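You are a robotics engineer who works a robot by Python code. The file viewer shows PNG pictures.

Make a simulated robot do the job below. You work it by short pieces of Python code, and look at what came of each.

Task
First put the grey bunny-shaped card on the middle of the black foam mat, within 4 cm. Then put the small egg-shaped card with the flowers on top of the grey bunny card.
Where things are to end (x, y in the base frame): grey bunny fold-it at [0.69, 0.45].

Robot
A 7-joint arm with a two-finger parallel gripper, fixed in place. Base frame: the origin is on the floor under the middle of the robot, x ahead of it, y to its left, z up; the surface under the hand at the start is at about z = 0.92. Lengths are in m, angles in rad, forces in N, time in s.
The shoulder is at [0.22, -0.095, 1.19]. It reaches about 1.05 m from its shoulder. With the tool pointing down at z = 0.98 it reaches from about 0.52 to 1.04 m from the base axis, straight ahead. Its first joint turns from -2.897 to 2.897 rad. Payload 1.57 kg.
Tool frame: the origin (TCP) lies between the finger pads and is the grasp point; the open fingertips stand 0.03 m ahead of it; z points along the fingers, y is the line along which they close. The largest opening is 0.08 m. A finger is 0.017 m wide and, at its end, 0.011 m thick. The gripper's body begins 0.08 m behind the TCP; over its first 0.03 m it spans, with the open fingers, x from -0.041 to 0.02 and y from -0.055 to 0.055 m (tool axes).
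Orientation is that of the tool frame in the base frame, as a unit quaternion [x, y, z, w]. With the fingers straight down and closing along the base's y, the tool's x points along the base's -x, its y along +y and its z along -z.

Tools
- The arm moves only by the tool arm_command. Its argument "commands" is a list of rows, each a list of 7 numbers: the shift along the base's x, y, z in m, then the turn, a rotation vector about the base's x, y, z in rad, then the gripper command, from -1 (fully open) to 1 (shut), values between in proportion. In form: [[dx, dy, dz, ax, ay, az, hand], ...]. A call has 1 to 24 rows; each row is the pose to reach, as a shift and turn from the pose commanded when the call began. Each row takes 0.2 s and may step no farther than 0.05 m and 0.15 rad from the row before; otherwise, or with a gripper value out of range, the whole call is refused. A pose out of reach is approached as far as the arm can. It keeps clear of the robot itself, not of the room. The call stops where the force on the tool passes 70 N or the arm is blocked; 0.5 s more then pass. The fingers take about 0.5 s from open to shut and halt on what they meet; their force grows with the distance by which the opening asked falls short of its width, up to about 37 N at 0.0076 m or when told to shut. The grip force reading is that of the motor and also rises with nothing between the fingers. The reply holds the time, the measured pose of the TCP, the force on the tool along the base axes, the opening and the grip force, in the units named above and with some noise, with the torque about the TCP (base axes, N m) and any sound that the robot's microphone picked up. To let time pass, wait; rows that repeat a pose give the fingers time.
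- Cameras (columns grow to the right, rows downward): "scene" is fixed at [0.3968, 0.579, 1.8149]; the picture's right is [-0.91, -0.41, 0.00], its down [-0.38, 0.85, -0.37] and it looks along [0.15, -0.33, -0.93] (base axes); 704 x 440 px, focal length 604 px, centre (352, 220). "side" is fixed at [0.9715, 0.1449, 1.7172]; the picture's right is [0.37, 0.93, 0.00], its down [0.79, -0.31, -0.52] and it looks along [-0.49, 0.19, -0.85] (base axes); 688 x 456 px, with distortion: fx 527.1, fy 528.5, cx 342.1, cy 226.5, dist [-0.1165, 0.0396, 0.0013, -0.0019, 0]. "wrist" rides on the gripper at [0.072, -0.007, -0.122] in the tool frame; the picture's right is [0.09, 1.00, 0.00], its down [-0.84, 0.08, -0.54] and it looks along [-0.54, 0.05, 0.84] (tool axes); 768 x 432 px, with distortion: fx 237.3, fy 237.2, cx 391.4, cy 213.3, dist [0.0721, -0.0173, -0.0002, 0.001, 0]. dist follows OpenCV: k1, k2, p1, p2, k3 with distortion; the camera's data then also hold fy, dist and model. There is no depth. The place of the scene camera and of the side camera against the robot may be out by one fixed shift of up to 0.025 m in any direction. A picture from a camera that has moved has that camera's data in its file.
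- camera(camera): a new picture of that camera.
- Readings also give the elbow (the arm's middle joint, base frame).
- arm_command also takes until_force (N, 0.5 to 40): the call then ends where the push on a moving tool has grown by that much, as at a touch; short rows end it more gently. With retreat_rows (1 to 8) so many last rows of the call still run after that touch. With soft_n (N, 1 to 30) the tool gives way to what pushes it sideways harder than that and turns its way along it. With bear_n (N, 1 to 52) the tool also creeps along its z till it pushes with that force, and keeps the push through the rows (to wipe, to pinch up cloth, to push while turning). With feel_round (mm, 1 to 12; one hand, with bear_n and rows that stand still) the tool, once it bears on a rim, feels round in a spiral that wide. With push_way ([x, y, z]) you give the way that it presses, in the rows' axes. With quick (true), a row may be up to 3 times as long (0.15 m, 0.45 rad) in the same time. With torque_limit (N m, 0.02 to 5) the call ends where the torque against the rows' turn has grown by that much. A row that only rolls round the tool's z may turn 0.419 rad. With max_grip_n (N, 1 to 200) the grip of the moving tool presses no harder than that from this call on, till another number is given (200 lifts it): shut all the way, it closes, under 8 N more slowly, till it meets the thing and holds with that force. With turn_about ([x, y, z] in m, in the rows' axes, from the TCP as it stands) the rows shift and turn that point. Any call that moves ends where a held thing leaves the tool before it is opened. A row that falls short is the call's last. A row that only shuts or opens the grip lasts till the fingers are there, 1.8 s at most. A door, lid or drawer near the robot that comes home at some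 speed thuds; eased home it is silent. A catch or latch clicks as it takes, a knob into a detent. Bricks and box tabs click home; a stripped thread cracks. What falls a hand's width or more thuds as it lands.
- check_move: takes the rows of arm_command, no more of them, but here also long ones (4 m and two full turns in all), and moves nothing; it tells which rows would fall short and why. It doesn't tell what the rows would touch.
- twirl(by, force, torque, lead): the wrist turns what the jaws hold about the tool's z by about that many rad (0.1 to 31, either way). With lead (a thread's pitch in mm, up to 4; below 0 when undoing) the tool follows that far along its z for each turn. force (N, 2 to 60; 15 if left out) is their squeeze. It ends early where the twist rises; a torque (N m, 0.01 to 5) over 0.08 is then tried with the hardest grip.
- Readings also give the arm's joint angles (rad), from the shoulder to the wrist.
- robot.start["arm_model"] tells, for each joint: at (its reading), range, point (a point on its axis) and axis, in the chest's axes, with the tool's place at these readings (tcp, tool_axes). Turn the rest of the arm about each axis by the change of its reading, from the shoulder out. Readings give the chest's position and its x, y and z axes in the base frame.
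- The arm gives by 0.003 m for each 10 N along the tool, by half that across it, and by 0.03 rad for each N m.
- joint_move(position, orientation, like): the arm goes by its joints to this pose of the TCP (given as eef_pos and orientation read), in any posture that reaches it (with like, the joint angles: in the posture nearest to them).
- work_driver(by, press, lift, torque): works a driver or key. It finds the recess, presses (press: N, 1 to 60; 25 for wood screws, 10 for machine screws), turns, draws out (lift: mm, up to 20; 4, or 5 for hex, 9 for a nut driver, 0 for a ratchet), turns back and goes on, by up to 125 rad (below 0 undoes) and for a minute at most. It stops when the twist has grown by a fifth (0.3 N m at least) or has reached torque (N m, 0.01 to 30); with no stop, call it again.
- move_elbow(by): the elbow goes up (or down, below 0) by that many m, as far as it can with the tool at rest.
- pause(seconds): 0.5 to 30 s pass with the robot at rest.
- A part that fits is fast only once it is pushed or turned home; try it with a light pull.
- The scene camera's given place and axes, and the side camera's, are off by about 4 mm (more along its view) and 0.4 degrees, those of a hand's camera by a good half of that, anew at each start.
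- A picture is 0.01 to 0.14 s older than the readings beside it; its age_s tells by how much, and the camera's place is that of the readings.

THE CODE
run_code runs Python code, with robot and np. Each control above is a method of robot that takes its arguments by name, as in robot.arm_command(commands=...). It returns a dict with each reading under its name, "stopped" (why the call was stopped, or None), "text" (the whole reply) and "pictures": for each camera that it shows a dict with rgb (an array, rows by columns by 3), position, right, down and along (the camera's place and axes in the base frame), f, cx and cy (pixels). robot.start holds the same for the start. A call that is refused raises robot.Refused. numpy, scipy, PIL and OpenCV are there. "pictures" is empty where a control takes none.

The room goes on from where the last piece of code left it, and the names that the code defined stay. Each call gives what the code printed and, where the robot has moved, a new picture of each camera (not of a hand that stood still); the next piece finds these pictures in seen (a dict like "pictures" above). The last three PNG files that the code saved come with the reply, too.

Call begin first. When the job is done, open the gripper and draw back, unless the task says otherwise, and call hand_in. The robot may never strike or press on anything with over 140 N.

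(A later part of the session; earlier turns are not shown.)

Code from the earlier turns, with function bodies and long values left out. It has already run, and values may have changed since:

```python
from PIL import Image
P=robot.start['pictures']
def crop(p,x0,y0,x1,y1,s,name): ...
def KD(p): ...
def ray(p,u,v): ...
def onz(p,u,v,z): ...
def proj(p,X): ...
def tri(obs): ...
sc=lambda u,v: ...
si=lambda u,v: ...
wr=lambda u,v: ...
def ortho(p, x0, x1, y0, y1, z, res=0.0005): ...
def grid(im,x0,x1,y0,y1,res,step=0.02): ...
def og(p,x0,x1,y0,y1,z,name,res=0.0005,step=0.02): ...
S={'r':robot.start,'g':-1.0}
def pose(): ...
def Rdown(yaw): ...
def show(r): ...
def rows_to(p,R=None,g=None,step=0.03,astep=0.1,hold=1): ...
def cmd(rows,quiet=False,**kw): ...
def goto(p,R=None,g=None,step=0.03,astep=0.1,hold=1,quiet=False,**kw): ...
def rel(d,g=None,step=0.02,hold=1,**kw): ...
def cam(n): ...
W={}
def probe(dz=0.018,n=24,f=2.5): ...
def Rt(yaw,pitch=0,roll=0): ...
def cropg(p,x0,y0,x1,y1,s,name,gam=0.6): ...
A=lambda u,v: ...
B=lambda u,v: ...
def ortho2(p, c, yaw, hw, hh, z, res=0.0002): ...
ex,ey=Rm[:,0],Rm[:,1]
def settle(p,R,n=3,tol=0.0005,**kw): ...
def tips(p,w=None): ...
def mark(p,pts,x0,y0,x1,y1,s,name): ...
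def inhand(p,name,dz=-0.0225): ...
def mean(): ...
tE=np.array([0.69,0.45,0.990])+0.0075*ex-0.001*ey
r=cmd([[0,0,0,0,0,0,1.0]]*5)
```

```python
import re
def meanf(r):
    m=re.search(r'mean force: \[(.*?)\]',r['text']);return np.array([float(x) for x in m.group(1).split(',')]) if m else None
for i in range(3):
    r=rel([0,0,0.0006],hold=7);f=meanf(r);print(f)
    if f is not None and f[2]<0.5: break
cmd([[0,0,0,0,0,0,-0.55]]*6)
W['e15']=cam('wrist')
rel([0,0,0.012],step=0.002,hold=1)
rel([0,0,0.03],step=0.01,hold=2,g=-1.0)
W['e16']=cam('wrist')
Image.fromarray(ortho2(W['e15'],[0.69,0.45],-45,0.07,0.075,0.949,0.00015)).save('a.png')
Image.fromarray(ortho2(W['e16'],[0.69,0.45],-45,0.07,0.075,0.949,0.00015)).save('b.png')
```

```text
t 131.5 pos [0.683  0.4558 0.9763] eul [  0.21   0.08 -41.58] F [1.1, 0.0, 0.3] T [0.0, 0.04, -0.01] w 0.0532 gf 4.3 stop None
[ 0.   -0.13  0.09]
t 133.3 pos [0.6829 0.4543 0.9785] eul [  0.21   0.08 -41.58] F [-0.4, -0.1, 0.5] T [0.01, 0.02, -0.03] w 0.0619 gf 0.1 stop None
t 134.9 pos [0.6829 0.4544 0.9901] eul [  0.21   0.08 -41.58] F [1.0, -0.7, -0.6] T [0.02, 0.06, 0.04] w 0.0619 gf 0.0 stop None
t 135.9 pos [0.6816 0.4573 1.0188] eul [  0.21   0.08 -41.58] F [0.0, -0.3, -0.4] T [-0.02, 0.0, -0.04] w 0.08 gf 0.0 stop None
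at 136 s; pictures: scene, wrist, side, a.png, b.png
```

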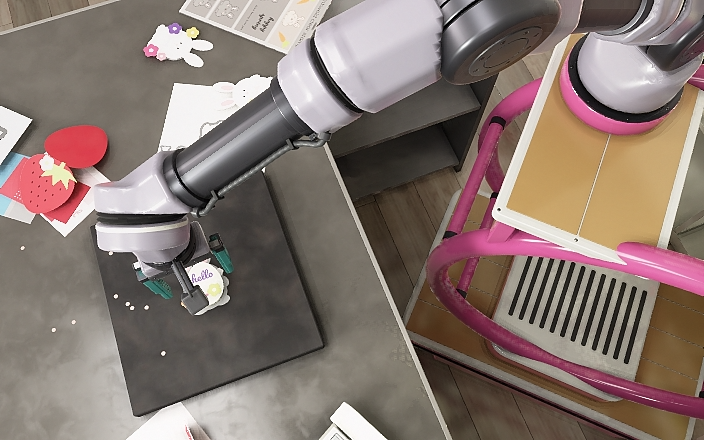

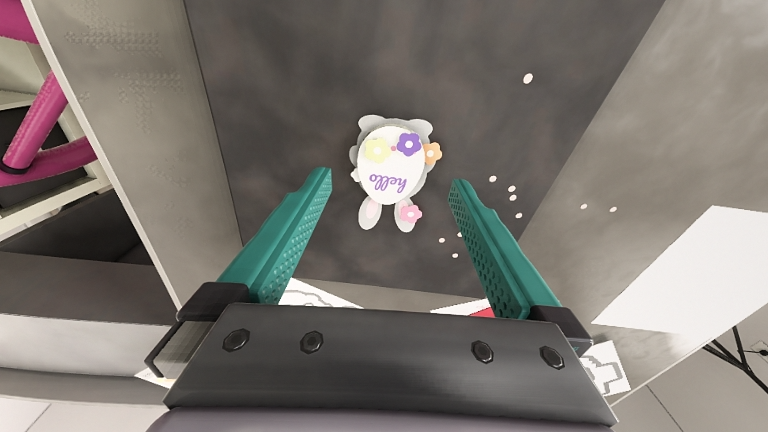

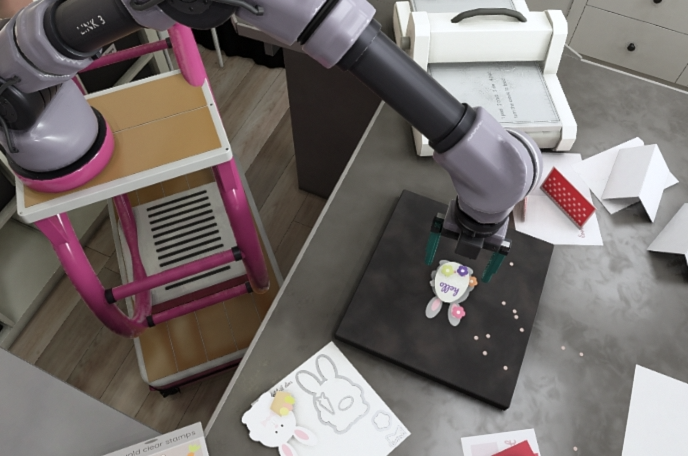

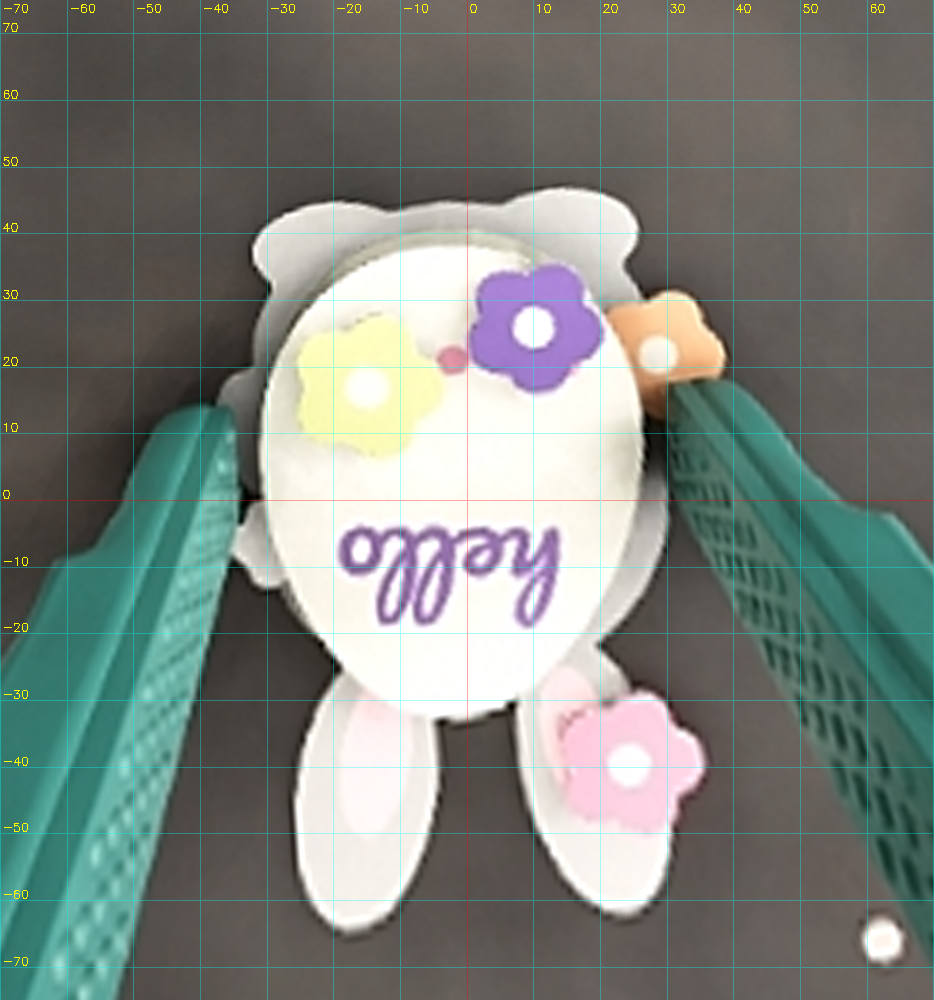

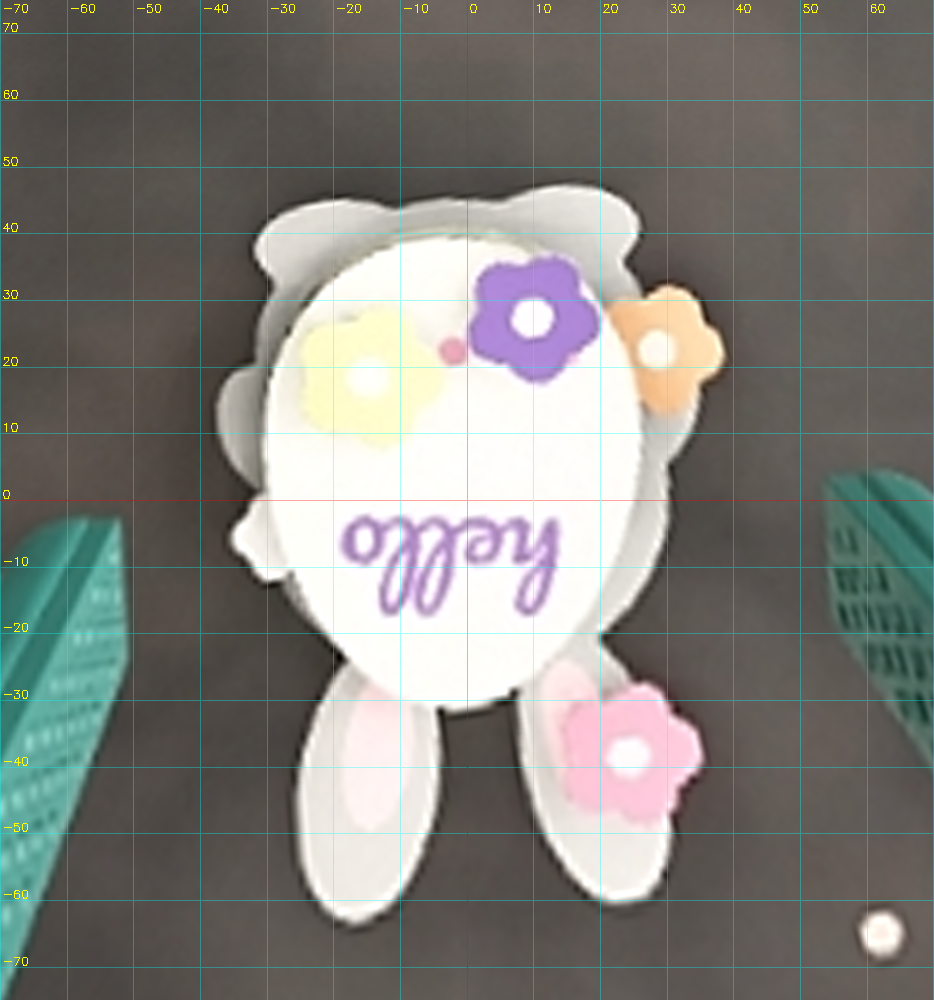

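```python
goto([0.66,0.43,1.12],Rdown(-35),hold=0)
goto([0.53,0.26,1.15],Rdown(0),hold=1)
r=robot.pause(seconds=3);S['r']=r;show(r)
E={k:cam(k) for k in ('scene','side','wrist')}
ims=[]
for k in ('scene','side'):
    ims.append(np.hstack([og(Q[k],0.45,0.93,0.2,0.7,0.94,None,0.0008,0.05) for Q in (P,E)]))
Image.fromarray(ims[0]).save('a.png');Image.fromarray(ims[1]).save('b.png')
d=np.abs(E['scene']['rgb'].astype(int)-P['scene']['rgb']).max(2);Image.fromarray(np.clip(d*3,0,255).astype(np.uint8)).save('c.png')
```

```text
t 137.3 pos [0.66   0.4284 1.1184] eul [ -0.07   0.22 -35.28] F [-0.1, -0.9, 0.2] T [0.01, -0.02, 0.03] w 0.08 gf 0.1 stop None
t 140.2 pos [0.5286 0.2595 1.1518] eul [ 0.11 -0.11 -0.23] F [-0.5, -0.3, 0.3] T [0.02, 0.02, 0.0] w 0.08 gf 0.2 stop None
t 143.2 pos [0.5285 0.2595 1.1518] eul [ 0.11 -0.11 -0.23] F [0.1, -0.1, 0.2] T [0.01, -0.02, 0.0] w 0.08 gf 0.0 stop None
at 143 s; pictures: scene, wrist, side, a.png, b.png, c.png
```

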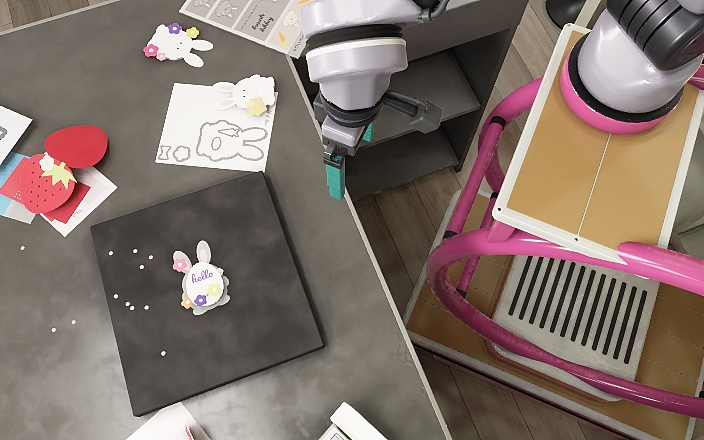

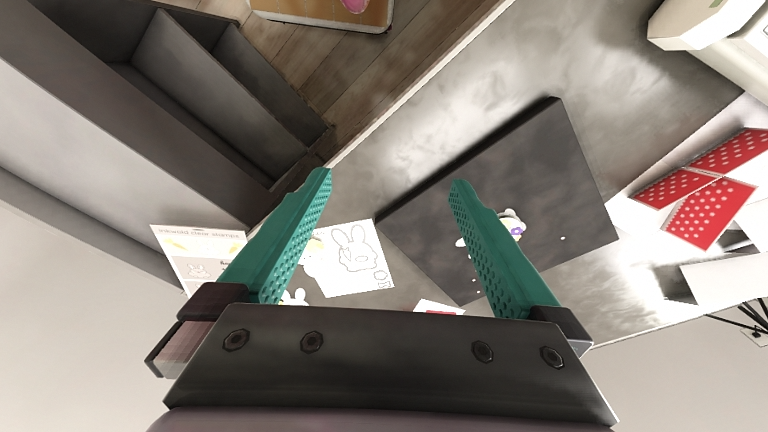

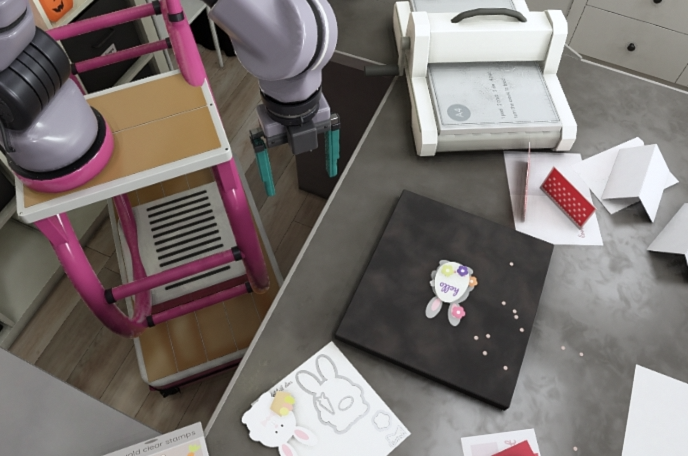

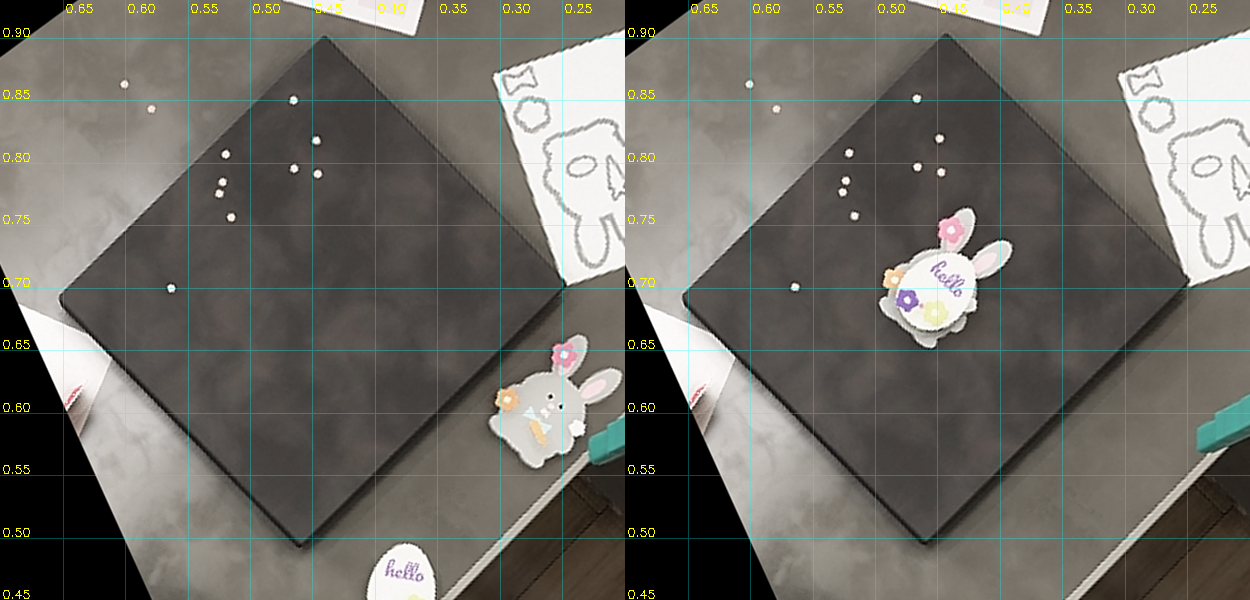

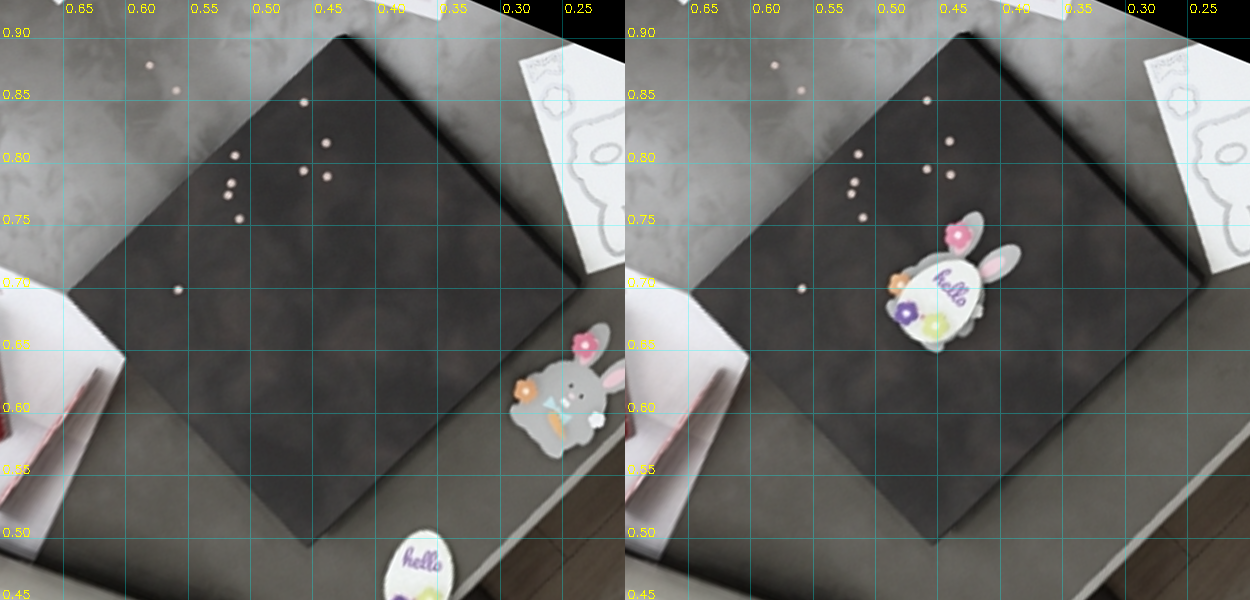

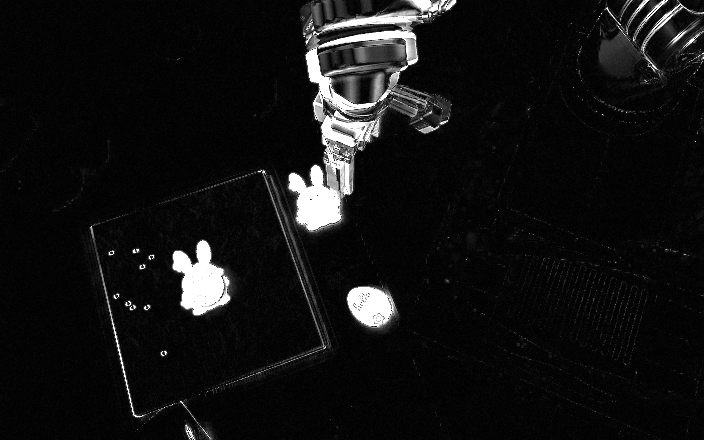

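Request:
hand_in()

```text
Handed in.
```

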